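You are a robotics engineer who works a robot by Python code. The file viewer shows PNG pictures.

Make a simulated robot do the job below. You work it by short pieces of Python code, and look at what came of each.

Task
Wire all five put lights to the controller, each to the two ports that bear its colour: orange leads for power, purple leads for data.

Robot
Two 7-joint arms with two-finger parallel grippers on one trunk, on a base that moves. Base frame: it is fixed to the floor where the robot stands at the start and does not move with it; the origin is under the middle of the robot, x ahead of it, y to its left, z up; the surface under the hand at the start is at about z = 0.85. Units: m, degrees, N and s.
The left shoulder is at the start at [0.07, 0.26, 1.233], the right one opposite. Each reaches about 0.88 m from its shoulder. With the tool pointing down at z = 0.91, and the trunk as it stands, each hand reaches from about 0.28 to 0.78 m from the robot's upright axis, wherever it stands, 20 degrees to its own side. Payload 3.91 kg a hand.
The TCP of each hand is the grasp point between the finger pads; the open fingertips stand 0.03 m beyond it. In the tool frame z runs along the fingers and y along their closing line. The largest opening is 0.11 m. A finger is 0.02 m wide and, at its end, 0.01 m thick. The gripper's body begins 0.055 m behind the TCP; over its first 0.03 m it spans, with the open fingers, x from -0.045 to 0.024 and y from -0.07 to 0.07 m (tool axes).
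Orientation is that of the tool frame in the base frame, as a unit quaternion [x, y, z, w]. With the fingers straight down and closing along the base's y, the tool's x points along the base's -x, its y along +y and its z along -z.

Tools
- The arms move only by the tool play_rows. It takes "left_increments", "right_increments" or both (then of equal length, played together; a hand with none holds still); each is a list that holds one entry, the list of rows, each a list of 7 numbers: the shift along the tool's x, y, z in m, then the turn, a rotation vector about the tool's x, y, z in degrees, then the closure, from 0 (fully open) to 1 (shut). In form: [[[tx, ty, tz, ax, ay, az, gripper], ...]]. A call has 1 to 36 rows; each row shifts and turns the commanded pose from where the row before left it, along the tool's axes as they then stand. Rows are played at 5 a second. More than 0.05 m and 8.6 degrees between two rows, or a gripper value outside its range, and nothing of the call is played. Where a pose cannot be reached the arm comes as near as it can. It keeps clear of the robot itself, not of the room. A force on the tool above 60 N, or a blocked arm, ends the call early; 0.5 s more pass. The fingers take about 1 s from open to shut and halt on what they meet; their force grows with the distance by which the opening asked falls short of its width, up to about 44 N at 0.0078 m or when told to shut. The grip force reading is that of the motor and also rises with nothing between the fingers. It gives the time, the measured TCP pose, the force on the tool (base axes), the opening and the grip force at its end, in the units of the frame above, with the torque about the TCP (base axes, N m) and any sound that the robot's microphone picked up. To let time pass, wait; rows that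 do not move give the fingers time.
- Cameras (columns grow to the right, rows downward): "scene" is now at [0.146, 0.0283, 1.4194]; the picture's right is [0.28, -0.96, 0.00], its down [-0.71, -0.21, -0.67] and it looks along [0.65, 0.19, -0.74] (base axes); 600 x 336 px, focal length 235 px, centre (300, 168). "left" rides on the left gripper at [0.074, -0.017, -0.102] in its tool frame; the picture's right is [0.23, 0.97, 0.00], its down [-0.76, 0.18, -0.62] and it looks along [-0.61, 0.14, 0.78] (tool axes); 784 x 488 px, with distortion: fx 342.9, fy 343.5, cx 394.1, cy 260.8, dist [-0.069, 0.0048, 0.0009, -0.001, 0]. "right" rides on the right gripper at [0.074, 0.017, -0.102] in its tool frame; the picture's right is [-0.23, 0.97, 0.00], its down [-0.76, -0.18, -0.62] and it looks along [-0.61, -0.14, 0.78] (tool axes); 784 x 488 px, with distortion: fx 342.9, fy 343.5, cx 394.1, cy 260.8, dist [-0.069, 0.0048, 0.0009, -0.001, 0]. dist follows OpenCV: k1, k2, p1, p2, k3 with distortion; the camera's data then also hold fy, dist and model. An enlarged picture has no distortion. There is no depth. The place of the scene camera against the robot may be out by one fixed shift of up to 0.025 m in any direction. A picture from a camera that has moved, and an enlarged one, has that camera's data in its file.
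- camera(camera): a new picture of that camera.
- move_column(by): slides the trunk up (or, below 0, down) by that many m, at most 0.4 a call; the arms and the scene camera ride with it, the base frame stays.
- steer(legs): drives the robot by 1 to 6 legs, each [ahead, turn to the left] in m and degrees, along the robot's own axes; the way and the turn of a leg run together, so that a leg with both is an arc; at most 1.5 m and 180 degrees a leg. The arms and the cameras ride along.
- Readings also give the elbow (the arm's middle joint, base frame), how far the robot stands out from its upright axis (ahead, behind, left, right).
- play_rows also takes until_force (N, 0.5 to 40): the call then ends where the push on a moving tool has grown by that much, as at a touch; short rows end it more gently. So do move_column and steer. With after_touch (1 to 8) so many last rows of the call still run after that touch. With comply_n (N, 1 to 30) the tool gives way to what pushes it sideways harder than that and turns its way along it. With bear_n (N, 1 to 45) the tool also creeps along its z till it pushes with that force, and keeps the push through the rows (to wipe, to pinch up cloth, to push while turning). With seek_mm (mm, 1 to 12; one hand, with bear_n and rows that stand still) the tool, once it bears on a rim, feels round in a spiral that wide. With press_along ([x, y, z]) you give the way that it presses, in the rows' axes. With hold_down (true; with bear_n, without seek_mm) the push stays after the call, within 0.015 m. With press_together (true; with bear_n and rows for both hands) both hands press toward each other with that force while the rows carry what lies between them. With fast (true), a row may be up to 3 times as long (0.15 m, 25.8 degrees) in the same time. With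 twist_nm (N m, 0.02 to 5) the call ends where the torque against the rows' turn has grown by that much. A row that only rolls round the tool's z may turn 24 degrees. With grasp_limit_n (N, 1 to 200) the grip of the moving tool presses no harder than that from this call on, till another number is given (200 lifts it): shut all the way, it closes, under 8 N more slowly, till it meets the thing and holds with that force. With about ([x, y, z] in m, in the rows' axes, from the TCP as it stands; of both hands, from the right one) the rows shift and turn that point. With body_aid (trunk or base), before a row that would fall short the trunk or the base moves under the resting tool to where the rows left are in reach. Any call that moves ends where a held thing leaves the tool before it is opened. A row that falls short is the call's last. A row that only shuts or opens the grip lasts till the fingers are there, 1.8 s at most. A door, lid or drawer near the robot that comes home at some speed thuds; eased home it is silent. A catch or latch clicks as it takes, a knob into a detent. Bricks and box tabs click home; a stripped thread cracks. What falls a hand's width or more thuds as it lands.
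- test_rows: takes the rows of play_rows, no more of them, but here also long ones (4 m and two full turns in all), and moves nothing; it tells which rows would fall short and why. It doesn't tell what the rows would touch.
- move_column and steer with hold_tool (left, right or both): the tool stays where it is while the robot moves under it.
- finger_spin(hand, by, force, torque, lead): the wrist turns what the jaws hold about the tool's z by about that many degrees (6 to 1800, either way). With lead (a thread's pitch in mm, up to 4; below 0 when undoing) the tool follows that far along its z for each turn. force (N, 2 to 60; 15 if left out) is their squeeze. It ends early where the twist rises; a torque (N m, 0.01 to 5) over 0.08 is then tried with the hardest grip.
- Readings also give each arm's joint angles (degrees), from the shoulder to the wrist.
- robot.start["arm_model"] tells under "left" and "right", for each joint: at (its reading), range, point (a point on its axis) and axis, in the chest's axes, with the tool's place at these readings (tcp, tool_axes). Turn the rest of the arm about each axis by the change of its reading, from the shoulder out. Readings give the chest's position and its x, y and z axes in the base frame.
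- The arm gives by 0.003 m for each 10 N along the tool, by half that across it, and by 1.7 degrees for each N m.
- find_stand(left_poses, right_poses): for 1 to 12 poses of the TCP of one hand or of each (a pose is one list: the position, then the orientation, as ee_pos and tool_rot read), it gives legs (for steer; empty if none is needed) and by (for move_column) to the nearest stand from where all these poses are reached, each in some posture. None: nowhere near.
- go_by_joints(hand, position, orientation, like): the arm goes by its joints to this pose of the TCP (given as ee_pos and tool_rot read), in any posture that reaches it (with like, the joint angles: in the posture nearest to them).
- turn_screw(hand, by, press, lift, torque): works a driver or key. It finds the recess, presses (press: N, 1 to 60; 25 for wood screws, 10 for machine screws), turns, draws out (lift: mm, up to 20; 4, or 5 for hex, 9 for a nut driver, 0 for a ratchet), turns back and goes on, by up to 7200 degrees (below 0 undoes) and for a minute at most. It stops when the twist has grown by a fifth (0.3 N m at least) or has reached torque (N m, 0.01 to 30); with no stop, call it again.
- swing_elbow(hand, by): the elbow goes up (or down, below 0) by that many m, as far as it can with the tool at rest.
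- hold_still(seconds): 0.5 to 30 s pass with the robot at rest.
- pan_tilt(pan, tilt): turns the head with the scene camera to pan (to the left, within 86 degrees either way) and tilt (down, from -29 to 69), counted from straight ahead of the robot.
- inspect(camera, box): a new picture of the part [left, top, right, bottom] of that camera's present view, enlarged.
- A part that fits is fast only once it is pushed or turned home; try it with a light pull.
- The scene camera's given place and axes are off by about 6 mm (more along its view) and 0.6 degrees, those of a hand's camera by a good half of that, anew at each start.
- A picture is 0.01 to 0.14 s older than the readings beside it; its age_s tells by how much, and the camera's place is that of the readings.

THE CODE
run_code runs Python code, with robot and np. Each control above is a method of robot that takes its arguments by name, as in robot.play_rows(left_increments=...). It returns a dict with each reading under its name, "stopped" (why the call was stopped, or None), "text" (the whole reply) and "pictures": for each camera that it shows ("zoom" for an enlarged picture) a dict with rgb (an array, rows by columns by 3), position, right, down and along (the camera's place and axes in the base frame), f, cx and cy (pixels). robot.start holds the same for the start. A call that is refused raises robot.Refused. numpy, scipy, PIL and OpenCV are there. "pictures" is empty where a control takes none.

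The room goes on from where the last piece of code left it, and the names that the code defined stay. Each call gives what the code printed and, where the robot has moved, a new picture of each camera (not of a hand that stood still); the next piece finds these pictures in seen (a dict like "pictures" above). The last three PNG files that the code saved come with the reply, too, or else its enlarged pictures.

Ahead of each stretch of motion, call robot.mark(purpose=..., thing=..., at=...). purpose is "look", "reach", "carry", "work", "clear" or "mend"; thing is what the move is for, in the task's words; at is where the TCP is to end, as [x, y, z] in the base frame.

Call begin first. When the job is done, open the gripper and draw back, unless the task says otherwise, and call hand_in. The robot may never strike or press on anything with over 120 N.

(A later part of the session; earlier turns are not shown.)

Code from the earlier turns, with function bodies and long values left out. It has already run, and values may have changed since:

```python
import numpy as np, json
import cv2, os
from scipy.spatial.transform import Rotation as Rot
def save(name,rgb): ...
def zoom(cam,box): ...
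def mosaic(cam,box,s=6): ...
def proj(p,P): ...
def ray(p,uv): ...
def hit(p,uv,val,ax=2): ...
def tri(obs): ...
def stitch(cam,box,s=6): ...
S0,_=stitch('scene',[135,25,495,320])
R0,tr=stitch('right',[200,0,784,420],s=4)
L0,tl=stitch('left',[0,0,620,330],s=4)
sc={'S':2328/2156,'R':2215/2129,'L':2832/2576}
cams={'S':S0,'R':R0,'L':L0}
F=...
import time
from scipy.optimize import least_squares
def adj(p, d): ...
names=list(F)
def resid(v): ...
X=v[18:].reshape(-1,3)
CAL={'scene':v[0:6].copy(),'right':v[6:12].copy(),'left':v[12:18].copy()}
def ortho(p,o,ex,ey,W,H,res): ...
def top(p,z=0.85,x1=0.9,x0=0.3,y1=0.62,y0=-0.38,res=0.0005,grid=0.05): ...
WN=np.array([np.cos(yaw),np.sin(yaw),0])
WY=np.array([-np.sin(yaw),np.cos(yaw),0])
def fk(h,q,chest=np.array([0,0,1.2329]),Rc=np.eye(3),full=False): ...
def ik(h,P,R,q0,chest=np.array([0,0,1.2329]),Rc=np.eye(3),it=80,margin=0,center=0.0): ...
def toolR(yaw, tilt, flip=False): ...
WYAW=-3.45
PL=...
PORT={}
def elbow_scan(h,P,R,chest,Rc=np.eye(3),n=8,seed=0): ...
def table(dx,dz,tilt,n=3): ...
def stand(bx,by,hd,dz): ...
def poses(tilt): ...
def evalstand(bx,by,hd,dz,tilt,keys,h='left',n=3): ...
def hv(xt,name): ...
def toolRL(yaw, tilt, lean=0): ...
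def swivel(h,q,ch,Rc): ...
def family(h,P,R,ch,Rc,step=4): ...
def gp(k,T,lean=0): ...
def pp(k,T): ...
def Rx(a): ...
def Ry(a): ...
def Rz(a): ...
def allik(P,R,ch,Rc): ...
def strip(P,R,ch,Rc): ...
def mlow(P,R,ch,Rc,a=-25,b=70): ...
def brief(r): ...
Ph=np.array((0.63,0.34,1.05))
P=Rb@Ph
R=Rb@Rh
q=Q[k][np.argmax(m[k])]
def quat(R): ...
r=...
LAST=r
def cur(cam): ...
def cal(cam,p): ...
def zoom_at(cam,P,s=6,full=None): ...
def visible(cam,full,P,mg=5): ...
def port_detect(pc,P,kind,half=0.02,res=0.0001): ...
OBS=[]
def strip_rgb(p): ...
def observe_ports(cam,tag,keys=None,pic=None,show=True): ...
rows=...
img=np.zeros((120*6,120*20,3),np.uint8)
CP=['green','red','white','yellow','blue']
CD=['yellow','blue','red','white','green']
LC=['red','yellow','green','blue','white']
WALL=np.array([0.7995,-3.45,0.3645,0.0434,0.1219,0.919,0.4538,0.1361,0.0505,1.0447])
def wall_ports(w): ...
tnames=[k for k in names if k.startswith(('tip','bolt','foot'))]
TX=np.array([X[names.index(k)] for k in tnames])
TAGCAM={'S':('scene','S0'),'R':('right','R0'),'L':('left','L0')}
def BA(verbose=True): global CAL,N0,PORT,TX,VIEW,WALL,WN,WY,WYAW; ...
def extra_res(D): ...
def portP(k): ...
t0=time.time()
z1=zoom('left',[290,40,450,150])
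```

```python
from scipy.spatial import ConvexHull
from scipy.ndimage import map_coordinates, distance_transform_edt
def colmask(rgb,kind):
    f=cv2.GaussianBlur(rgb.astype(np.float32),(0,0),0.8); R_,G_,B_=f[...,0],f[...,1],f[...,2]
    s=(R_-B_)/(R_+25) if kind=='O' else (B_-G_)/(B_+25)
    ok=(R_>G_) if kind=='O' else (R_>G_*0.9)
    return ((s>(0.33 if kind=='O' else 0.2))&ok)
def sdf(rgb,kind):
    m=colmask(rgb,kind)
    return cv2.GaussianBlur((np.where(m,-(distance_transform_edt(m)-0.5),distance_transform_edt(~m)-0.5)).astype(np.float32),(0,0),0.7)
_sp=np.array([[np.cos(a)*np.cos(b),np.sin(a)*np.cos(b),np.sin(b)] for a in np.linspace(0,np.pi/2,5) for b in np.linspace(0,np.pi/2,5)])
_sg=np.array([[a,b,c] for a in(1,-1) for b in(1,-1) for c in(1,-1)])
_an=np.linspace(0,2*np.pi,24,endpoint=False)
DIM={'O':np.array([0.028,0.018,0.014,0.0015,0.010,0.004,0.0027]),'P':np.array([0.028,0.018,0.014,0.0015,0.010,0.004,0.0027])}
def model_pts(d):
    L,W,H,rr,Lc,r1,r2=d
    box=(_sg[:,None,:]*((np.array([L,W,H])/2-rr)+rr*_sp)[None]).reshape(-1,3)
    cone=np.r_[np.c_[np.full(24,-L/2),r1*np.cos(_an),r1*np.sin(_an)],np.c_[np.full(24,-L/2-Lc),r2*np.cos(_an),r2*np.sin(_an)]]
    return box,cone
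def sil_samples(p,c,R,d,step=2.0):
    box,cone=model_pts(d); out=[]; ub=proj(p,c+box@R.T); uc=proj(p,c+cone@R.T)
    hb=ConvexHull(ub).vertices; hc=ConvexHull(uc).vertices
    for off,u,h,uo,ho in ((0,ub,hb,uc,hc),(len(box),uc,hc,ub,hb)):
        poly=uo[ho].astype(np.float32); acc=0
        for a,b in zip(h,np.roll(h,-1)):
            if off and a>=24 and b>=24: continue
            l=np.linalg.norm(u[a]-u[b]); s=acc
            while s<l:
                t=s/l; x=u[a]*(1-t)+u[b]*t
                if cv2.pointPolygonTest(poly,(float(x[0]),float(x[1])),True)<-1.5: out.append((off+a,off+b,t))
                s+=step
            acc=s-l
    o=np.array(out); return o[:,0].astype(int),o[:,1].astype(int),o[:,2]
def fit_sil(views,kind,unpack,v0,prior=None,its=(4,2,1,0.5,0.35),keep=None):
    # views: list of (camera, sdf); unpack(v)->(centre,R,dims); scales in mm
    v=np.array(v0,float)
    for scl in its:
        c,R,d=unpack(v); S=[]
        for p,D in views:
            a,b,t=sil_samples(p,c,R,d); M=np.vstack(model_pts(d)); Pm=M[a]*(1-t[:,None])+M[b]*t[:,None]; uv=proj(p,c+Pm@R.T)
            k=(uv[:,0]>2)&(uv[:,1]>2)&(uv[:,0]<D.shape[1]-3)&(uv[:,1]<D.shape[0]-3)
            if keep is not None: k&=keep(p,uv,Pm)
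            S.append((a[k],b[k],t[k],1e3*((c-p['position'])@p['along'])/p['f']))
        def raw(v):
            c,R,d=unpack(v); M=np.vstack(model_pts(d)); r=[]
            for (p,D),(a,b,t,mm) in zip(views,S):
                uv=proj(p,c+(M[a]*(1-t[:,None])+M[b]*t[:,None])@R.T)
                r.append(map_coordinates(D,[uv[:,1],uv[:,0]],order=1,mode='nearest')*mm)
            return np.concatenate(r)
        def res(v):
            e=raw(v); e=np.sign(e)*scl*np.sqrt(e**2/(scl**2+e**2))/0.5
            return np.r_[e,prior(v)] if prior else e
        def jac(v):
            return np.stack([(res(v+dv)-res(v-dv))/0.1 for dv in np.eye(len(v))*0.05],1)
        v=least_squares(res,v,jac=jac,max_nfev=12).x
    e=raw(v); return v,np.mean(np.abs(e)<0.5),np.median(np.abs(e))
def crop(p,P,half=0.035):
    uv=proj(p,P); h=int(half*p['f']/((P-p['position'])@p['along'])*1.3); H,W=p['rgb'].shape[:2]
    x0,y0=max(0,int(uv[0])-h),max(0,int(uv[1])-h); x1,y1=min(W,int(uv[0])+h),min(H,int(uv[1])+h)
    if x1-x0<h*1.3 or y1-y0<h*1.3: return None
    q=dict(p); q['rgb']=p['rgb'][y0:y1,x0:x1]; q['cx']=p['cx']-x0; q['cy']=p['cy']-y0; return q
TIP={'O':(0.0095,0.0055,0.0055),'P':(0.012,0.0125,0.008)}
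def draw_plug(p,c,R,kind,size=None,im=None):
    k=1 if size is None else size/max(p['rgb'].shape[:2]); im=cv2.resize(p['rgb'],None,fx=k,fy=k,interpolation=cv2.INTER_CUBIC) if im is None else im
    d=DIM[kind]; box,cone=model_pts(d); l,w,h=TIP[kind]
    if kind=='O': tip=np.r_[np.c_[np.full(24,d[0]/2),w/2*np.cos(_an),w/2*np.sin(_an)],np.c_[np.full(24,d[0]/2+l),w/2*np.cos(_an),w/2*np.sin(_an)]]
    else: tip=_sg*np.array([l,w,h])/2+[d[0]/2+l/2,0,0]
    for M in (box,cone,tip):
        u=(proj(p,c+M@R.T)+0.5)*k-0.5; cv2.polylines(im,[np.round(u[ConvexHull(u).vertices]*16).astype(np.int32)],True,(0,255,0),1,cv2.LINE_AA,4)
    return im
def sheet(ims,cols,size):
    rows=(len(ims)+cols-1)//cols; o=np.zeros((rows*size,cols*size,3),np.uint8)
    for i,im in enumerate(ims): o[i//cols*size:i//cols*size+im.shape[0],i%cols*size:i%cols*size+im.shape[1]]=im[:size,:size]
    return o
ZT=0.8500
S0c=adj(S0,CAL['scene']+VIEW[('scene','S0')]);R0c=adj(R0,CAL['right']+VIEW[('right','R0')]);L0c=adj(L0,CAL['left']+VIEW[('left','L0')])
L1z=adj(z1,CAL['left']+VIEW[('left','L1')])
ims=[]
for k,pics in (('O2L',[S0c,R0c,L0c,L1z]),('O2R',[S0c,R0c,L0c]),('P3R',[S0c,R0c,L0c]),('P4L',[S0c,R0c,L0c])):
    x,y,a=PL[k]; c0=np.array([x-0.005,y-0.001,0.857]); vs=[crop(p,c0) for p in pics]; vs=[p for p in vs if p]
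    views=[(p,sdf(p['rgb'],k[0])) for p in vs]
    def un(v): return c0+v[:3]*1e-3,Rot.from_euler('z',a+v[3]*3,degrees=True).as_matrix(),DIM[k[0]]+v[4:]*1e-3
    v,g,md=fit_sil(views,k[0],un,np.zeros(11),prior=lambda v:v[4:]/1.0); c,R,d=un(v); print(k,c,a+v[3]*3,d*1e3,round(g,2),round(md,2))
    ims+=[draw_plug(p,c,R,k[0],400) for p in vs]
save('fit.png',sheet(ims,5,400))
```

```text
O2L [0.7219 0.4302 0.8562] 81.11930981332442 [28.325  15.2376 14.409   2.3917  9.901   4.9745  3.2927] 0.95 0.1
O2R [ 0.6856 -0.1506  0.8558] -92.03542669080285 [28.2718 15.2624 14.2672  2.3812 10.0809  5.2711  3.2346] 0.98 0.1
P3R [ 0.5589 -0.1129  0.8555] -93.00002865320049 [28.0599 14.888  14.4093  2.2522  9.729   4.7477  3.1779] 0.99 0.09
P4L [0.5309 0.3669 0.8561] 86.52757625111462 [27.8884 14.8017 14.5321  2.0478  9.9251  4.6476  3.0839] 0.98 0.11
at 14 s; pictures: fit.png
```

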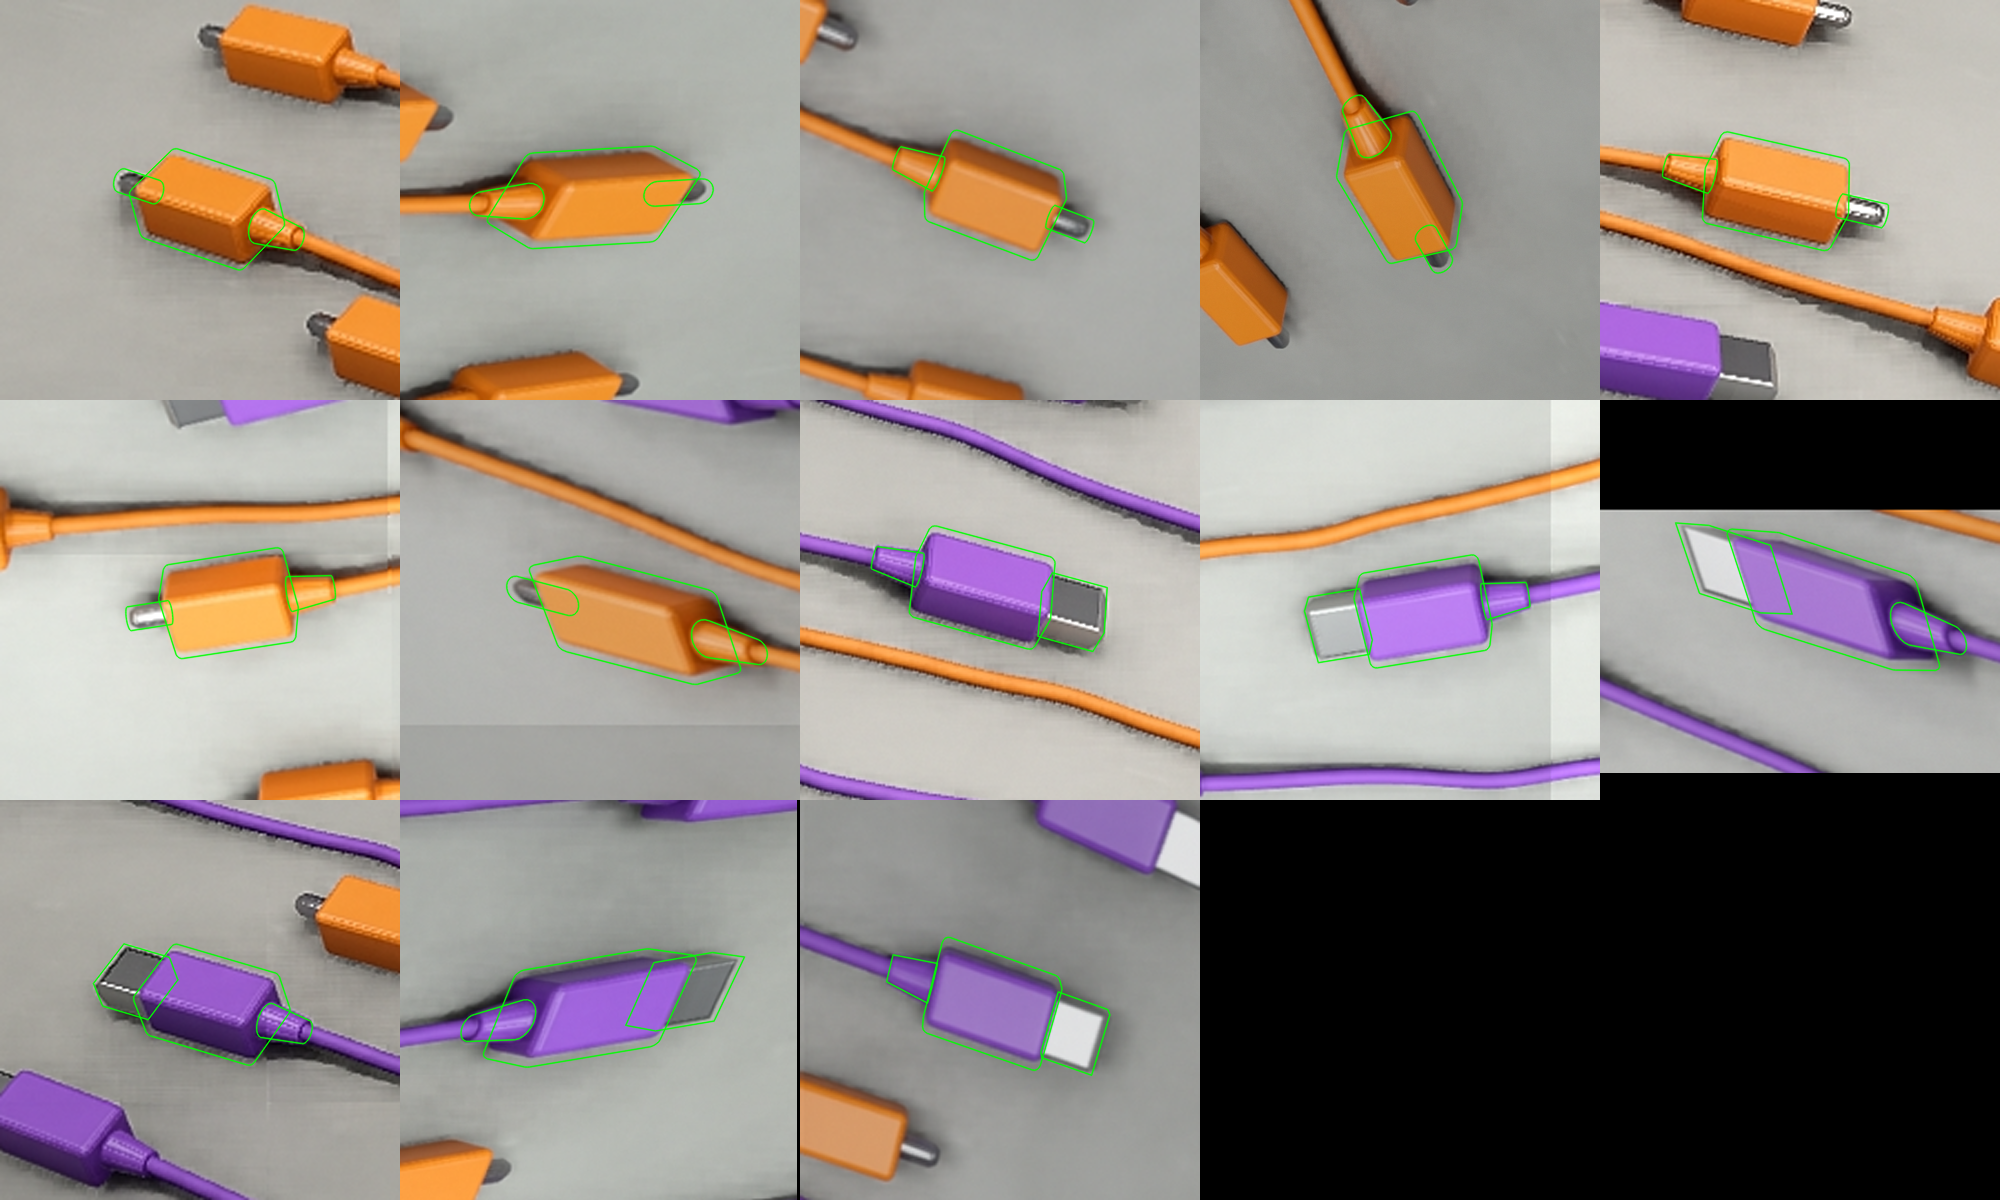

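```python
for kk in 'OP': DIM[kk]=np.array([0.028,0.0149,0.0143,0.002,0.010,0.0046,0.0031])
def W(n,wy,z): return WN*n+WY*wy+np.array([0,0,z])
def wc(P): return np.array([P@WN,P@WY,P[2]])
def fit_lying(kind,c0,a0,pics,zprior=0.001,roll=0):
    vs=[crop(p,c0) for p in pics if (c0-p['position'])@p['along']>0.02]; vs=[p for p in vs if p]; views=[(p,sdf(p['rgb'],kind)) for p in vs]
    def un(v): return c0+v[:3]*1e-3,Rot.from_euler('ZX',[a0+v[3]*3,roll],degrees=True).as_matrix(),DIM[kind]
    v,g,md=fit_sil(views,kind,un,np.zeros(4),prior=lambda v:[v[2]*1e-3/zprior*3]); c,R,d=un(v)
    return c,a0+v[3]*3,g,[draw_plug(p,c,R,kind,300) for p in vs]
PLG={}
for k,(x,y,a) in PL.items():
    c,a,g,_=fit_lying(k[0],np.array([x-0.004,y*0.99,0.8562]),a,[S0c,R0c,L0c]+([L1z] if k in('O1L','O2L') else []),zprior=0.002); PLG[k]=(c,a)
    print(k,wc(c),round(a,1),round(g,2))
from scipy.ndimage import gaussian_filter1d
from scipy.spatial.transform import Slerp
TIPZ=np.array([0,0,0.03])
def state():
    return np.array(LAST['left_ee_pos']),Rot.from_quat(LAST['left_tool_rot']).as_matrix()
GRIP=0.0
def gcl(gap): return float(np.clip(1-gap/0.11,0,1))
def plan(wps,sm=0.9,start=None):
    # wps: (fingertip point, R, closure, speed m/s); corners are rounded in time
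    P0,R0_=start or state(); Ts=[0];Ps=[P0+R0_@TIPZ];Rs=[R0_];Gs=[GRIP]
    for Pw,Rw,g,sp in wps:
        ang=np.degrees(Rot.from_matrix(Rs[-1].T@Rw).magnitude()); dt=max(np.linalg.norm(Pw-Ps[-1])/(sp*0.2),ang/7.6,0.3)
        Ts.append(Ts[-1]+dt);Ps.append(np.asarray(Pw,float));Rs.append(Rw);Gs.append(Gs[-1] if g is None else g)
    pad=2.0*sm; n=int(np.ceil(Ts[-1]+2*pad-1)); n=max(n,1); os_=20
    t=np.linspace(-pad,Ts[-1]+pad,n*os_+1); tc=np.clip(t,0,Ts[-1])
    Pp=np.stack([np.interp(tc,Ts,np.array(Ps)[:,i]) for i in range(3)],1); Q=Slerp(Ts,Rot.from_matrix(np.array(Rs)))(tc).as_quat()
    for i in range(1,len(Q)):
        if Q[i]@Q[i-1]<0: Q[i]*=-1
    G=np.interp(tc,Ts,Gs)
    if sm>0:
        s=sm/(t[1]-t[0]); Pp=gaussian_filter1d(Pp,s,axis=0,mode='nearest',truncate=2.0); Q=gaussian_filter1d(Q,s,axis=0,mode='nearest',truncate=2.0)
    Pp[-1]=Ps[-1]; Rm=Rot.from_quat(Q[::os_]).as_matrix(); Rm[-1]=Rs[-1]; Rm[0]=R0_; Pt=Pp[::os_]-Rm@TIPZ; Pt[0]=P0; G=G[::os_]
    rows=[[*(Rm[i].T@(Pt[i+1]-Pt[i])),*np.degrees(Rot.from_matrix(Rm[i].T@Rm[i+1]).as_rotvec()),float(G[i+1])] for i in range(n)]
    return [[float(x) for x in r_] for r_ in rows],Pt,Rm,G
def boxpts(x,y,z,n=5):
    g=np.stack(np.meshgrid(np.linspace(*x,n),np.linspace(*y,n),np.linspace(*z,n)),-1).reshape(-1,3); return g
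_HB=np.r_[boxpts((-0.045,0.024),(-0.0555,0.0555),(-0.10,-0.055),7),boxpts((-0.033,0.033),(-0.033,0.033),(-0.14,-0.10),3),boxpts((0.06,0.10),(-0.04,0.003),(-0.135,-0.09),4),boxpts((-0.042,0.042),(-0.042,0.042),(-0.225,-0.155),3)]
def hand_pts(g):
    h=max(0.007,(1-g)*0.055)
    return np.r_[_HB,boxpts((-0.01,0.01),(h,h+0.009),(0,0.03),3),boxpts((-0.01,0.01),(-h-0.009,-h),(0,0.03),3),boxpts((-0.011,0.011),(h,h+0.015),(-0.06,0),3),boxpts((-0.011,0.011),(-h-0.015,-h),(-0.06,0),3)]
PLUGGED={}
def obstacles():
    n0=WALL[0]; o={'table':([0.37,-0.28,0.8],[0.88,1.5,ZT]),'ctrl':([n0,WALL[4]-4*WALL[3]-0.033,0.877],[0.87,WALL[2]+0.033,0.975]),'panel':([n0+0.052,-0.21,0.85],[0.87,0.53,1.145]),'foot':([n0+0.008,-0.205,0.85],[0.87,0.52,0.855]),
       'postL':([0.84,0.53,0.85],[0.88,0.57,2]),'postR':([0.84,-0.25,0.85],[0.88,-0.21,2])}
    for c in LC:
        y=PORT['lP_'+c][0]; o['l'+c]=([n0,y-0.08,1.030],[0.87,y+0.029,1.121])
    for k in PLUGGED:
        y,z=PORT[k]; o['plug_'+k]=([n0-0.04,y-0.0075,z-0.0075],[n0,y+0.0075,z+0.0075])
    return o
def clearance(Pt,Rm,G,skip=()):
    best={}; B=np.stack([WN,WY,[0,0,1]],1)
    for P,R,g in zip(Pt,Rm,G):
        Xw=(P+hand_pts(g)@R.T)@B
        for k,(lo,hi) in obstacles().items():
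            if k in skip: continue
            d=np.maximum(np.array(lo)-Xw,Xw-np.array(hi)); dd=(np.linalg.norm(np.maximum(d,0),axis=1)+np.minimum(d.max(1),0)).min()
            best[k]=min(best.get(k,9),dd)
    return {k:round(float(v)*1e3,1) for k,v in best.items() if v<0.02}
def check(pl,skip=()):
    rows,Pt,Rm,G=pl; t=robot.test_rows(left_increments=[rows[:36]])
    print(len(rows),'rows;',t['text'],'; clear mm',clearance(Pt,Rm,G,skip)); return t['text'].startswith('every row is in reach')
def play(pl,**kw):
    global LAST,GRIP
    rows=pl[0] if isinstance(pl,tuple) else pl
    for i in range(0,len(rows),36):
        LAST=robot.play_rows(left_increments=[rows[i:i+36]],**kw); GRIP=rows[i:i+36][-1][6]
        if LAST['stopped']: break
    brief(LAST); return LAST
def grasp_pose(c,a,T,lean=0,gap=0.026,clear=0.002,s=0.0):
    R=toolRL(a,T,lean); f=np.array([np.cos(np.radians(a)),np.sin(np.radians(a)),0])
    low=min((R@np.array([x,y,0]))[2] for x in(-0.01,0.01) for y in(-gap/2-0.008,gap/2+0.008))
    Pg=c+f*s; Pg[2]=ZT+clear-low
    # keep the jaws' mid-plane through the plug's axis
    side=np.array([-f[1],f[0],0]); Pg=Pg+side*np.tan(np.radians(lean))*(Pg[2]-c[2])
    return Pg,R
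Pg,Rg=grasp_pose(*PLG['O1L'],25,10); print(wc(Pg))
Ppre=Pg-Rg[:,2]*0.035
pl=plan([(Ppre-Rg[:,2]*0.04-WN*0.035,Rg,gcl(0.026),0.18),(Ppre,Rg,None,0.1)]); check(pl)
print(clearance([Pg-Rg@TIPZ],[Rg],[gcl(0.026)]))
```

```text
O1L [0.7512 0.4815 0.8563] 86.7 0.96
O1R [ 0.7545 -0.1013  0.8559] -92.9 0.91
P1L [0.7256 0.394  0.8562] 91.1 0.94
P1R [ 0.5935 -0.1659  0.8556] -103.1 0.88
O2L [0.6957 0.4715 0.8562] 81.6 0.93
O2R [ 0.6932 -0.1104  0.8558] -92.4 0.94
O3L [0.6673 0.4081 0.8562] 80.8 0.94
O3R [ 0.6636 -0.1683  0.8557] -99.8 0.97
P2L [0.6082 0.4953 0.8561] 89.0 0.94
P2R [ 0.636  -0.0862  0.8557] -86.8 0.99
P3L [0.5638 0.503  0.8561] 86.4 0.94
P3R [ 0.5645 -0.0801  0.8555] -93.0 0.98
O4L [0.5422 0.3716 0.856 ] 86.5 0.93
O4R [ 0.5435 -0.2121  0.8549] -93.1 0.96
P4L [0.5087 0.3972 0.8561] 86.4 0.98
P4R [ 0.5086 -0.1864  0.8547] -93.3 1.0
P5L [0.467  0.4099 0.8562] 82.7 0.96
P5R [ 0.4262 -0.1721  0.8546] -97.1 0.99
O5L [0.4038 0.5505 0.8562] 86.9 0.97
O5R [ 0.4038 -0.0328  0.8552] -93.2 0.98
[0.7505 0.4815 0.8598]
12 rows; every row is in reach ; clear mm {'ctrl': 12.6, 'lred': 17.1}
{'table': 1.8, 'ctrl': 12.7}
at 14 s; pictures: scene
```

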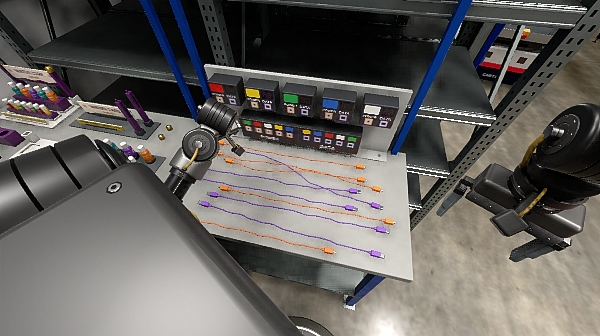

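```python
robot.mark(purpose='reach',thing='orange lead, left plug',at=(Pg-Rg@TIPZ).tolist())
play(pl)
P,R=state(); print('err mm',(P+R@TIPZ-Ppre)*1e3,np.degrees(Rot.from_matrix(Rg.T@R).as_rotvec()))
observe_ports('left','L2')
z2=zoom_at('left',PLG['O1L'][0],3); zc=cal('left',z2)
c,a,g,ims=fit_lying('O',*PLG['O1L'],[zc],zprior=0.0003); print(wc(c),a,g)
save('a.png',draw_plug(zc,c,Rot.from_euler('z',a,degrees=True).as_matrix(),'O'))
```

```text
stopped None | clock 16.5 | ee_pos [0.7662, 0.4127, 0.9168] | tool_rot [-0.684, 0.692, 0.087, 0.213] | force [-0.5, 0.8, 0.2] | torque [0.01, 0.01, 0.02] | finger_gap 0.0262 | finger_force 0.0 | joint angles [20.5, 33.4, 20.1, 52.5, 12.3, -74.7, 78.4] | chest position [0.0005, -0.0008, 1.4129]
  extra: {"left joints allow a turn about the tool's z of": [360.0, -240.0]}
err mm [ 0.5238  2.4756 -1.0701] [-0.342   0.0718 -0.3753]
left L2 {}
[0.7519 0.4815 0.8563] 87.20276609774203 0.9912663755458515
at 16 s; pictures: scene, left, a.png
```

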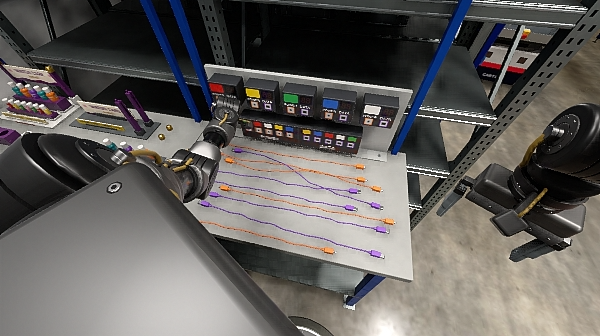

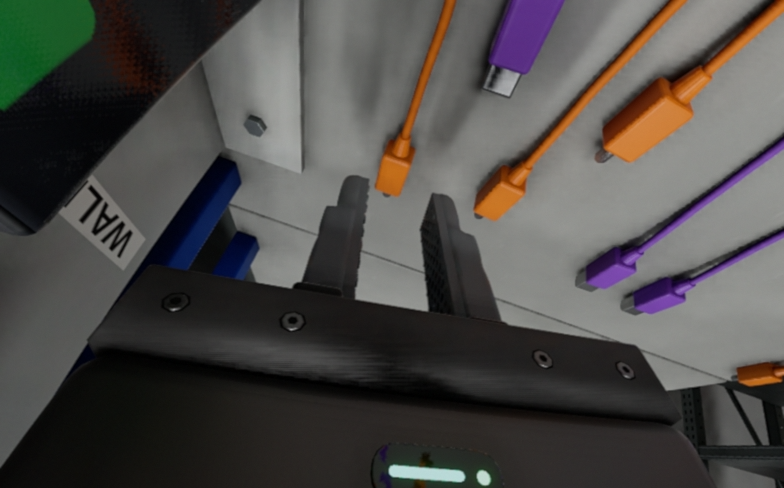

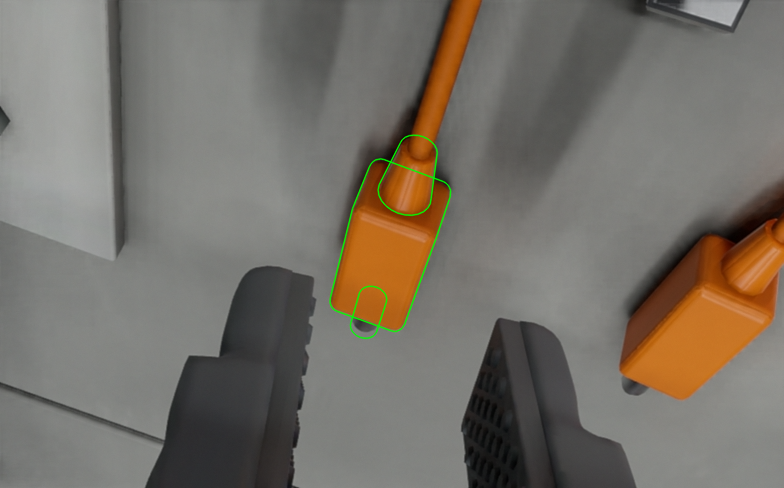

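```python
POBS=[]  # (cam,tag,camera,plug name,uv of centre)
def add_plug_obs(cam,tag,pic,keys,minq=0.85):
    pc=adj(pic,CAL[cam]+VIEW.get((cam,tag),0)); o={}
    for k in keys:
        c0,a0=PLG[k]
        if (c0-pc['position'])@pc['along']<0.03 or crop(pc,c0) is None: continue
        c,a,g,_=fit_lying(k[0],c0,a0,[pc],zprior=0.0003)
        if g>minq: POBS.append((cam,tag,strip_rgb(pic),k,proj(pc,c))); o[k]=np.round((c-c0)[:2]*1e3,1).tolist()
    return o
ks=['O1L','O2L','O3L','P1L','P2L','P3L','O1R','O2R','P2R','P3R','O4R','P4R','P5R','O5R','P4L','O5L']
add_plug_obs('scene','S0',S0,ks);add_plug_obs('right','R0',R0,ks);add_plug_obs('left','L0',L0,ks)
print(add_plug_obs('left','L1',z1,['O1L','O2L']))
full=cur('left')
for k in ['O1L','O2L','O3L','P2L','P3L']:
    print(add_plug_obs('left','L2',zoom_at('left',PLG[k][0],3,full),[k]),end=' ')
fr=cur('right')
for k in ['O1R','O2R','P2R','P3R','O4R','P4R','P5R']:
    print(add_plug_obs('right','R1',zoom_at('right',PLG[k][0],4,fr),[k]),end=' ')
def BA(verbose=True):
    global WALL,WN,WY,WYAW,PORT,CAL,VIEW,ZPL
    tags=sorted({(o[0],o[1]) for o in OBS+POBS}); nt=len(tags); cn=['scene','right','left']; pk=sorted({o[3] for o in POBS})
    def res(v):
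        w=v[:10]; D={c:v[10+6*i:16+6*i] for i,c in enumerate(cn)}; V={t:v[28+6*i:34+6*i] for i,t in enumerate(tags)}; T=v[28+6*nt:-1].reshape(-1,2)
        PP=wall_ports(w)[3]; PP.update({k:np.r_[T[i],v[-1]] for i,k in enumerate(pk)}); r=[]; cache={}
        for cam,tag,p,k,uv in OBS+POBS:
            if (cam,tag) not in cache: cache[(cam,tag)]=adj(p,D[cam]+V[(cam,tag)])
            pc=dict(cache[(cam,tag)]); pc.update(f=p['f'],cx=p['cx'],cy=p['cy']); dist=(PP[k]-pc['position'])@pc['along']
            r+=list((proj(pc,PP[k])-uv)/p['f']*dist/((0.00008 if k in PORT else 0.0002)+0.0002*dist))
        r+=list(D['scene'][:3]/0.015)+list(D['scene'][3:]/np.radians(0.5))
        for c in ('right','left'): r+=list(D[c][:3]/0.0025)+list(D[c][3:]/np.radians(0.3))
        for t in tags: r+=list(V[t][:3]/(0.004 if t[0]=='scene' else 0.0003))+list(V[t][3:]/np.radians(0.05))
        r+=list(extra_res(D))
        return np.array(r)
    v0=np.r_[WALL,CAL['scene'],CAL['right'],CAL['left'],np.zeros(6*nt),np.array([PLG[k][0][:2] for k in pk]).ravel(),0.856]
    s=least_squares(res,v0,x_scale=np.r_[[1e-3,0.1],[1e-3]*(len(v0)-2)],max_nfev=8); v=s.x
    WALL=v[:10]; WN,WY,PORT,_=wall_ports(WALL); WYAW=WALL[1]; ZPL=v[-1]
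    for i,c in enumerate(cn): CAL[c]=v[10+6*i:16+6*i]
    VIEW={t:v[28+6*i:34+6*i] for i,t in enumerate(tags)}
    if verbose:
        sd=np.sqrt(np.diag(np.linalg.inv(s.jac.T@s.jac)))
        print('\ncost',round(s.cost,1),'n',len(s.fun),'wall',WALL,'sd mm',np.round(sd[[0,2,5]]*1e3,1),'plug z',round(ZPL,4),round(sd[-1]*1e3,1))
        for i,c in enumerate(cn): print(c,np.round(CAL[c][:3]*1e3,1),np.round(np.degrees(CAL[c][3:]),2),'sd',np.round(sd[10+6*i:13+6*i]*1e3,1))
    return {k:np.r_[v[28+6*nt:-1].reshape(-1,2)[i],v[-1]] for i,k in enumerate(pk)}
pp_=BA(); print(wc(pp_['O1L']))
zf=zoom('left',[330,150,480,243]); zc=cal('left',zf); P,R=state(); im=zf['rgb'].copy(); h=LAST['left_finger_gap']/2
for y in (h,-h):
    u=proj(zc,P+np.array([[0.01,y,0.0],[0.01,y,0.03],[-0.01,y,0.03],[-0.01,y,0]])@R.T); cv2.polylines(im,[np.round(u).astype(np.int32)],False,(0,255,0),1)
save('a.png',im)
```

```text
{'O1L': [0.1, 0.0], 'O2L': [0.1, -0.0]}
{'O1L': [0.7, -0.1]} {'O2L': [0.8, -0.3]} {'O3L': [1.1, 0.1]} {'P2L': [0.9, -0.0]} {'P3L': [0.9, 0.0]} {'O1R': [-0.2, 0.1]} {'O2R': [-0.1, 0.2]} {'P2R': [-0.1, 0.4]} {'P3R': [-0.1, 0.4]} {'O4R': [-0.4, 0.6]} {'P4R': [-0.3, 0.8]} {'P5R': [-0.3, 0.8]} 
cost 11.9 n 302 wall [ 0.7942 -3.3291  0.3621  0.0429  0.1226  0.924   0.4509  0.1347  0.0499  1.0488] sd mm [0.7 0.9 1.2] plug z 0.8561 1.2
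scene [ 1.6  0.5 18.7] [-0.1   0.15  0.17] sd [2.9 3.  3. ]
right [ 2.2 -2.8 -1.8] [-0.07 -0.18 -0.45] sd [0.8 1.  1. ]
left [-0.3  1.7 -2.3] [ 0.18  0.09 -0.26] sd [0.5 0.9 0.8]
[0.7514 0.482  0.8561]
at 16 s; pictures: a.png
```

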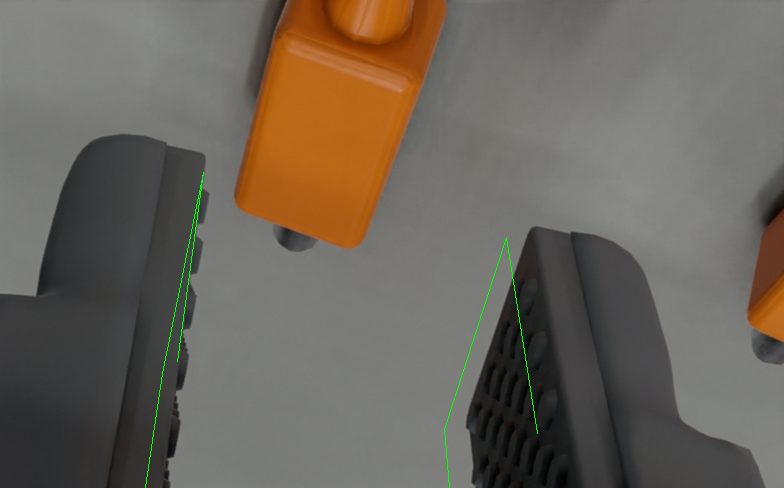

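```python
P0_=np.array(robot.start['left_ee_pos']); R0_=Rot.from_quat(robot.start['left_tool_rot']).as_matrix()
FO=[(strip_rgb(L0),P0_,R0_,0.055,[((1,1),np.array((1676,761))*sc['L']),((-1,1),np.array((1625,853))*sc['L']),((1,-1),np.array((981,607))*sc['L']),((-1,-1),np.array((981,720))*sc['L'])]),
    (strip_rgb(zf),P,R,h,[((1,1),np.array((533,227))),((-1,1),np.array((468,427))),((1,-1),np.array((205,155)))])]
def finger_res(Dl,g):
    r=[]
    for p,P,R,h,obs in FO:
        pc=adj(p,Dl)
        for (sx,sy),uv in obs:
            Xp=P+R@np.array([sx*g[0]+g[3],sy*(h+g[1]),g[2]]); r+=list((proj(pc,Xp)-uv)/p['f']*((Xp-pc['position'])@pc['along'])/0.0003)
    return np.r_[r,(g[0]-0.01)/0.001,(g[1]-0.001)/0.001,(g[2]-0.03)/0.0007,g[3]/0.0005]
_g0=np.array([0.01,0.001,0.03,0])
def extra_res(D):
    r0=finger_res(D['left'],_g0); J=np.stack([(finger_res(D['left'],_g0+e*1e-4)-r0)/1e-4 for e in np.eye(4)],1)
    dg=np.linalg.lstsq(J,-r0,rcond=None)[0]; extra_res.g=_g0+dg; return r0+J@dg
pp_=BA(); print(extra_res.g, wc(pp_['O1L']))
for k,c in pp_.items(): PLG[k]=(c,PLG[k][1])
ZT=ZPL-0.0068
Pg,Rg=grasp_pose(*PLG['O1L'],25,10,clear=0.0015); print(wc(Pg),ZT)
robot.mark(purpose='reach',thing='orange lead, left plug',at=(Pg-Rg@TIPZ).tolist())
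pl=plan([(Pg,Rg,None,0.04)],sm=0.5); print(clearance(*pl[1:]))
play(pl,until_force=5)
P,R=state(); print('err mm',(P+R@TIPZ-Pg)*1e3,np.degrees(Rot.from_matrix(Rg.T@R).as_rotvec()))
```

```text
cost 31.8 n 320 wall [ 0.7946 -3.304   0.3613  0.0429  0.1218  0.9258  0.45    0.1347  0.0499  1.0504] sd mm [0.6 0.8 0.7] plug z 0.8578 0.7
scene [ 2.3 -0.7 17.8] [-0.1   0.14  0.15] sd [2.9 2.9 2.9]
right [ 2.  -1.4 -2.6] [-0.08 -0.16 -0.46] sd [0.7 0.8 0.7]
left [-1.1  2.9 -3.3] [ 0.17  0.13 -0.3 ] sd [0.2 0.5 0.5]
[0.0099 0.0013 0.0305 0.0002] [0.7519 0.4811 0.8578]
[0.7514 0.4811 0.8603] 0.8510071874425192
{'table': 1.3, 'ctrl': 12.4, 'lred': 16.5}
stopped None | clock 18.9 | ee_pos [0.7726, 0.4239, 0.8879] | tool_rot [-0.68, 0.695, 0.083, 0.217] | force [1.0, 0.1, 0.1] | torque [-0.01, 0.03, 0.02] | finger_gap 0.0262 | finger_force 0.2 | joint angles [24.1, 34.0, 20.0, 41.2, 10.6, -65.6, 78.7] | chest position [0.0006, -0.0008, 1.4129]
  extra: {"left joints allow a turn about the tool's z of": [360.0, -240.0]}
err mm [ 0.3679 -0.8143  0.8248] [0.4169 0.1002 0.0392]
at 19 s; pictures: scene, left
```

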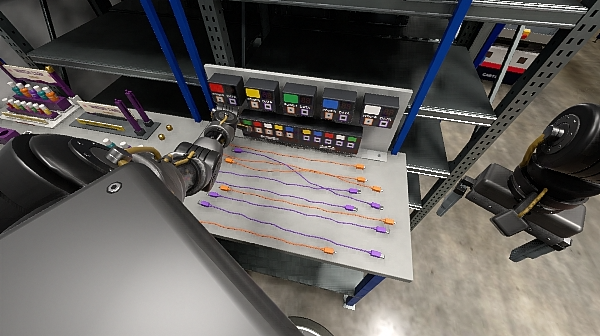

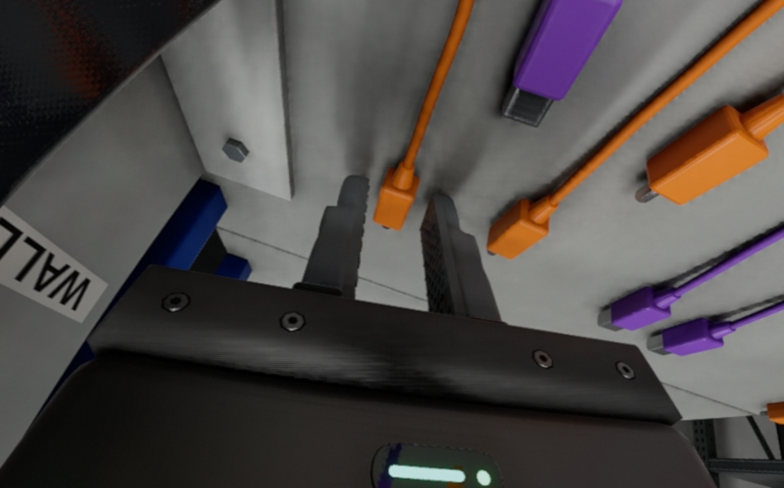

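```python
def shut(down=0.0):
    P,R=state(); d=R.T@np.array([0,0,-down])/2
    return play([[*map(float,d),0,0,0,1.0],[*map(float,d),0,0,0,1.0],[0,0,0,0,0,0,1.0]])
robot.mark(purpose='reach',thing='orange lead, left plug',at=(Pg-Rg@TIPZ).tolist())
shut(0.0015)
zf=zoom('left',[330,150,480,243]); save('a.png',zf['rgb'])
def pre_pose(k,kind,T,gap=0.012):
    R=toolR(WYAW,T); return portP(k)-WN*(gap+TIP[kind][0]+0.014),R
Pi,Ri=pre_pose('cP_blue','O',25); P,R=state(); Pf=P+R@TIPZ
pl=plan([(Pf-R[:,2]*0.03-WN*0.01,R,1,0.1),(W(0.70,0.44,0.93),toolRL(75,25,5),1,0.15),(W(0.685,0.30,0.95),toolR(25,25),1,0.18),(Pi-WN*0.045+[0,0,0.005],Ri,1,0.18),(Pi,Ri,1,0.08)]); check(pl)
```

```text
stopped None | clock 20.2 | ee_pos [0.7722, 0.4231, 0.8895] | tool_rot [-0.681, 0.695, 0.085, 0.217] | force [-1.8, 2.4, 4.8] | torque [0.1, 0.06, 0.01] | finger_gap 0.0139 | finger_force 43.7 | joint angles [24.3, 34.1, 19.8, 40.9, 10.7, -65.5, 78.7] | chest position [-0.0005, -0.0, 1.4128]
  extra: {"left joints allow a turn about the tool's z of": [360.0, -240.0]}
20 rows; every row is in reach ; clear mm {'table': 4.7, 'ctrl': 12.0}
at 20 s; pictures: scene, left, a.png
```

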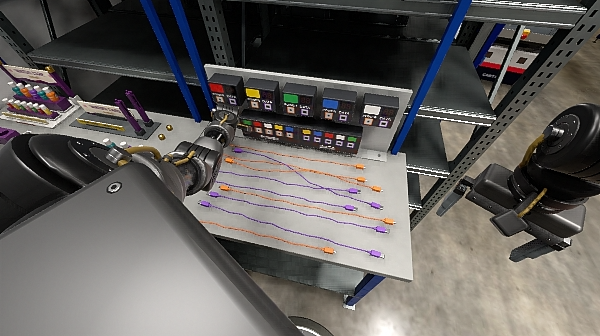

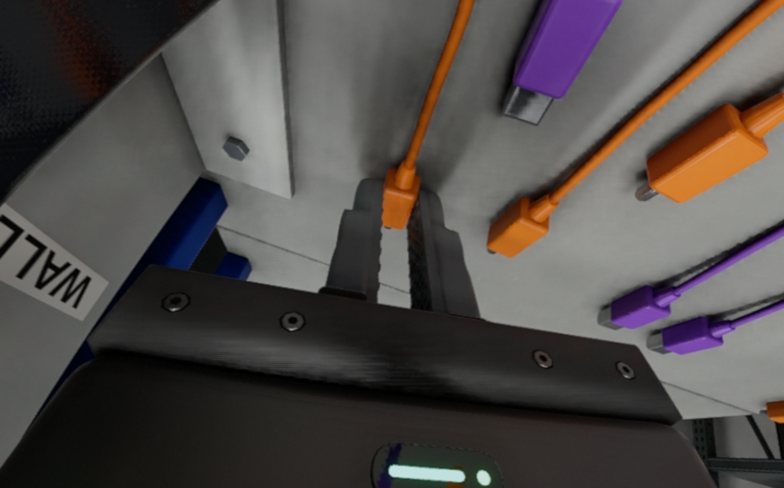

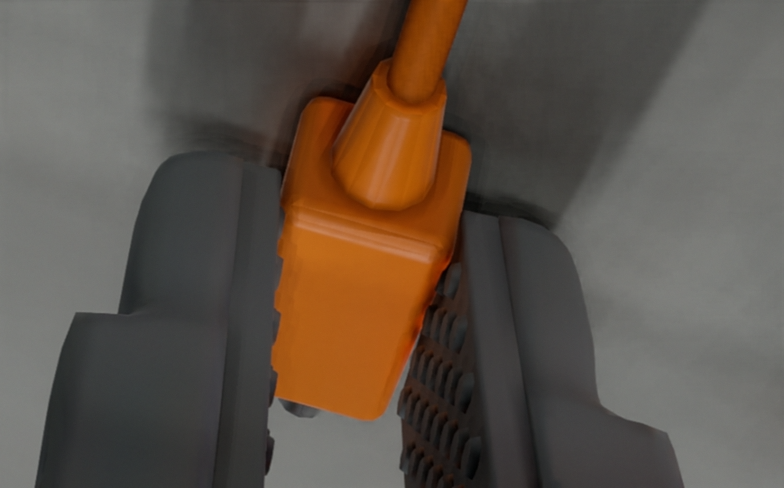

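```python
robot.mark(purpose='carry',thing='orange lead to the controller, blue power port',at=(Pi-Ri@TIPZ).tolist())
play(pl)
P,R=state(); print('err mm',(P+R@TIPZ-Pi)*1e3,np.degrees(Rot.from_matrix(Ri.T@R).as_rotvec()))
observe_ports('left','L3')
zf=zoom('left',[330,160,480,253]); save('a.png',zf['rgb'])
def survey(name='top.png',res=0.0007,z=None,marks=()):
    global SV
    full=cur('scene'); p=cal('scene',full); uv=proj(p,np.array([W(n,y,z_) for n,y,z_ in((0.37,-0.29,0.85),(0.37,0.62,0.85),(0.8,0.56,1.12),(0.8,-0.29,1.12))]))
    raw,_=stitch('scene',[max(0,uv[:,0].min()),max(0,uv[:,1].min()),uv[:,0].max(),min(335,uv[:,1].max())]); SV=cal('scene',raw)
    x0,y0=np.maximum(0,proj(SV,W(0.37,0.62,0.85))[0]),0
    if name: save(name,SV['rgb'])
    return SV
survey(); print(SV['rgb'].shape)
```

```text
stopped None | clock 24.7 | ee_pos [0.7541, 0.1448, 0.949] | tool_rot [0.029, 0.976, -0.006, 0.215] | force [0.0, -1.2, 0.3] | torque [0.05, -0.03, 0.02] | finger_gap 0.0139 | finger_force 43.6 | joint angles [18.5, 15.1, 25.4, 81.5, -24.1, -78.7, 25.7] | chest position [0.0003, 0.0006, 1.4136]
  extra: {"left joints allow a turn about the tool's z of": [300.0, -320.0]}
err mm [-2.0924 -1.5104 -3.9736] [-0.0014  0.1551  0.1002]
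left L3 {'cP_green': (np.float64(-0.8), np.float64(-1.6)), 'cP_red': (np.float64(-0.8), np.float64(-1.6)), 'cP_white': (np.float64(-0.7), np.float64(-1.5)), 'cD_yellow': (np.float64(-0.4), np.float64(-1.3)), 'cD_blue': (np.float64(-0.2), np.float64(-1.4)), 'cD_red': (np.float64(-0.0), np.float64(-1.3))}
(1304, 2328, 3)
at 25 s; pictures: scene, left, a.png
```

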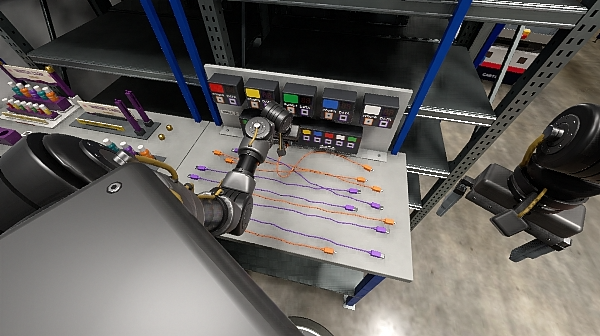

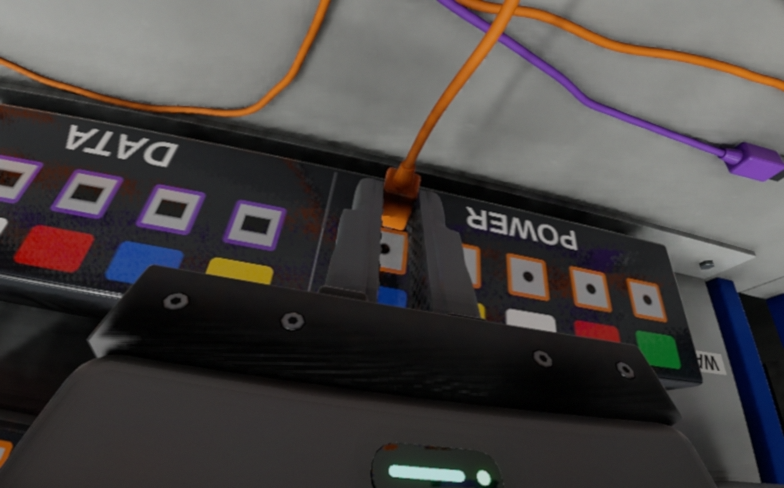

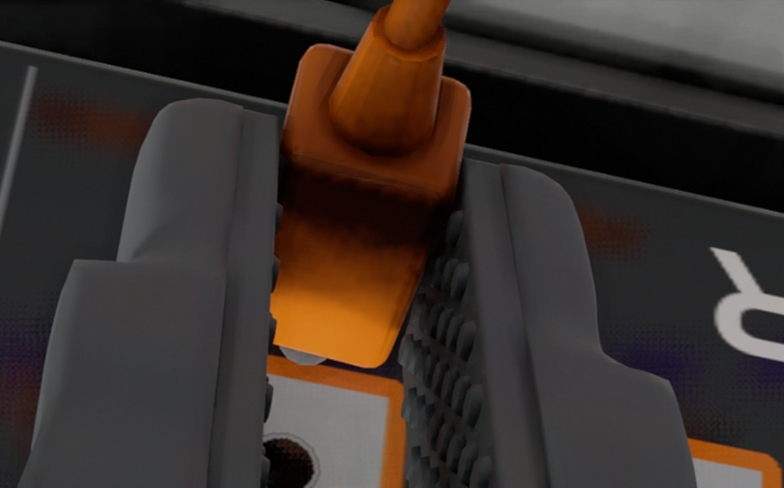

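```python
pp_=BA(); ZT=ZPL-0.0068
def topw(p,z=None,n1=0.86,n0=0.36,y1=0.62,y0=-0.30,res=0.0007):
    z=ZT+0.004 if z is None else z
    im=ortho(p,W(n1,y1,z),-WY,-WN,int((y1-y0)/res),int((n1-n0)/res),res).copy()
    for y in np.arange(np.ceil(y0/0.1)*0.1,y1,0.1):
        u=int(round((y1-y)/res)); cv2.putText(im,'%.1f'%y,(u-12,im.shape[0]-4),0,0.45,(255,0,0),1)
        for x in np.arange(np.ceil(n0/0.05)*0.05,n1,0.05): cv2.circle(im,(u,int(round((n1-x)/res))),1,(255,0,0),-1)
    for x in np.arange(np.ceil(n0/0.1)*0.1,n1,0.1): cv2.putText(im,'%.1f'%x,(2,int(round((n1-x)/res))+4),0,0.45,(255,0,0),1)
    return im
save('top.png',topw(SV))
for kk in 'OP': DIM[kk]=np.array([0.0278,0.0145,0.0139,0.0018,0.010,0.0045,0.003])
def inhand(kind,T,show='a.png',free_roll=False,v0=None):
    # plug pose in the tool frame from the hand camera
    z=zoom('left',[330,152,480,245]); zc=cal('left',z); P,R=state()
    Rn=toolR(0,T).T  # plug axes in tool frame (nominal)
    def un(v):
        ct=TIPZ+Rn@(v[:3]*1e-3); Rt=Rn@Rot.from_euler('ZYX',v[3:6]*3,degrees=True).as_matrix()
        return P+R@ct,R@Rt,DIM[kind]
    D=sdf(z['rgb'],kind)+0.7
    pr=lambda v:np.array([v[0]/2.5,v[1]/0.3,v[2]/2.5,v[3]*3/0.7,v[4]*3/3,v[5]*3/1.0])
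    best=None
    for s0 in ([0,0,0,0,0,0],[0,0,-2,0,0,0]) if v0 is None else [v0]:
        v,g,md=fit_sil([(zc,D)],kind,un,s0,prior=pr,its=(2,1,0.5,0.25,0.15))
        if best is None or md<best[2]: best=(v,g,md)
    v,g,md=best; c,Rp,_=un(v); print('in hand: shift mm',np.round(v[:3],2),'yaw,pitch,roll',np.round(v[3:]*3,1),'q',round(g,2),round(md,3))
    im=draw_plug(zc,c,Rp,kind)
    if show: save(show,im[:,200:584])
    return R.T@(c-P),R.T@Rp
IH=inhand('O',25)
```

```text
cost 39.0 n 338 wall [ 0.7948 -3.3077  0.3612  0.043   0.1214  0.925   0.4501  0.1349  0.05    1.0499] sd mm [0.5 0.7 0.7] plug z 0.8571 0.7
scene [ 2.7 -0.5 17. ] [-0.13  0.14  0.16] sd [2.9 2.9 2.9]
right [ 1.1 -1.4 -2.7] [-0.07 -0.17 -0.46] sd [0.6 0.7 0.7]
left [-1.1  3.  -3.7] [ 0.18  0.13 -0.27] sd [0.2 0.5 0.4]
in hand: shift mm [ 2.7  -0.32 -4.19] yaw,pitch,roll [ 0.6 -1.4  0.8] q 0.69 0.2
at 25 s; pictures: top.png, a.png
```

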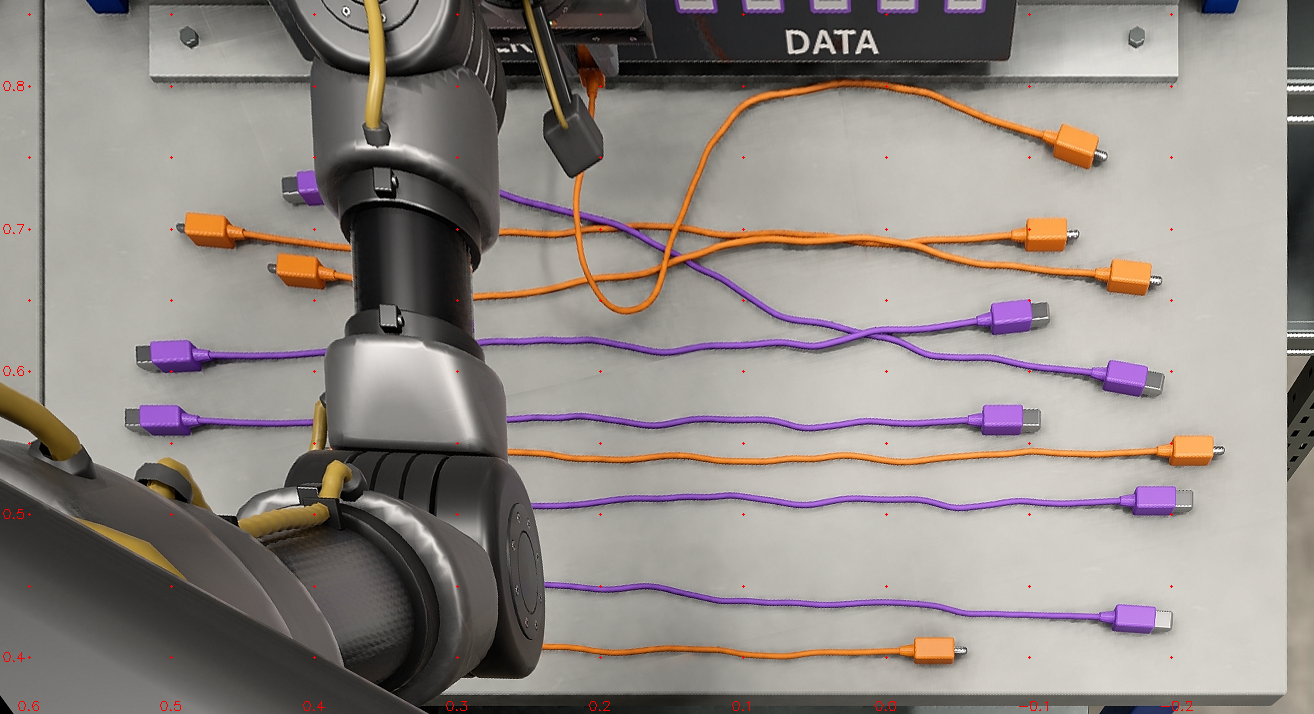

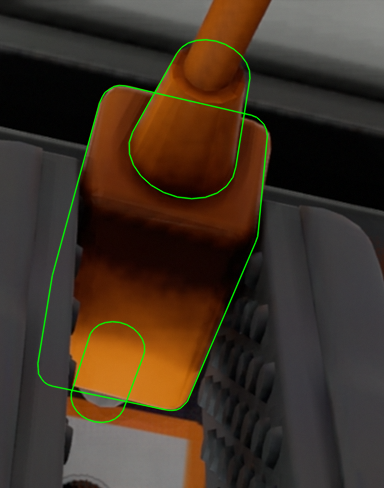

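```python
def port_target(k,kind,IH,gap,pitch_gain=0.5,T=25):
    # fingertip pose that puts the plug's tip on the port's axis, gap short of the face
    ct,Rt=IH; Rn=toolR(0,T).T; dv=Rot.from_matrix(Rn.T@Rt).as_rotvec()*np.array([0.3,pitch_gain,0.3]); Rt2=Rn@Rot.from_rotvec(dv).as_matrix()
    Rw=Rot.from_euler('z',WYAW,degrees=True).as_matrix(); R=Rw@Rt2.T
    tip=ct+Rt[:,0]*(0.0139+TIP[kind][0])
    return portP(k)-WN*gap-R@tip+R@TIPZ,R
def tip_err(k,kind,IH):
    P,R=state(); ct,Rt=IH; tip=P+R@(ct+Rt[:,0]*(0.0139+TIP[kind][0])); e=wc(tip-portP(k))*1e3; ax=wc(R@Rt[:,0])
    print('tip vs port mm: depth %.1f left %.1f up %.1f | axis yaw %.1f up %.1f'%(*e,np.degrees(ax[1]),np.degrees(ax[2]))); return e
tip_err('cP_blue','O',IH)
Pa,Ra=port_target('cP_blue','O',IH,0.003)
robot.mark(purpose='carry',thing='orange lead to the controller, blue power port',at=(Pa-Ra@TIPZ).tolist())
play(plan([(Pa,Ra,1,0.03)],sm=0.5)); tip_err('cP_blue','O',IH)
zs=zoom_at('scene',portP('cP_blue'),6); P,R=state()
zf=zoom('left',[330,152,480,245])
save('a.png',np.hstack([cv2.resize(draw_plug(cal('scene',zs),P+R@IH[0],R@IH[1],'O')[84:252,200:400],(580,488),interpolation=cv2.INTER_CUBIC),zf['rgb'][:,200:584]]))
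```

```text
tip vs port mm: depth -11.7 left -1.3 up -6.9 | axis yaw 0.5 up 1.3
stopped None | clock 25.8 | ee_pos [0.7651, 0.1465, 0.958] | tool_rot [0.033, 0.977, -0.007, 0.211] | force [-0.2, -0.1, -0.3] | torque [0.04, -0.02, 0.01] | finger_gap 0.0139 | finger_force 44.0 | joint angles [20.5, 15.5, 26.4, 79.7, -25.0, -79.6, 24.7] | chest position [0.0002, 0.0006, 1.4136]
  extra: {"left joints allow a turn about the tool's z of": [290.0, -320.0]}
tip vs port mm: depth -1.0 left 0.7 up 1.8 | axis yaw 0.0 up 0.8
at 26 s; pictures: scene, left, a.png
```

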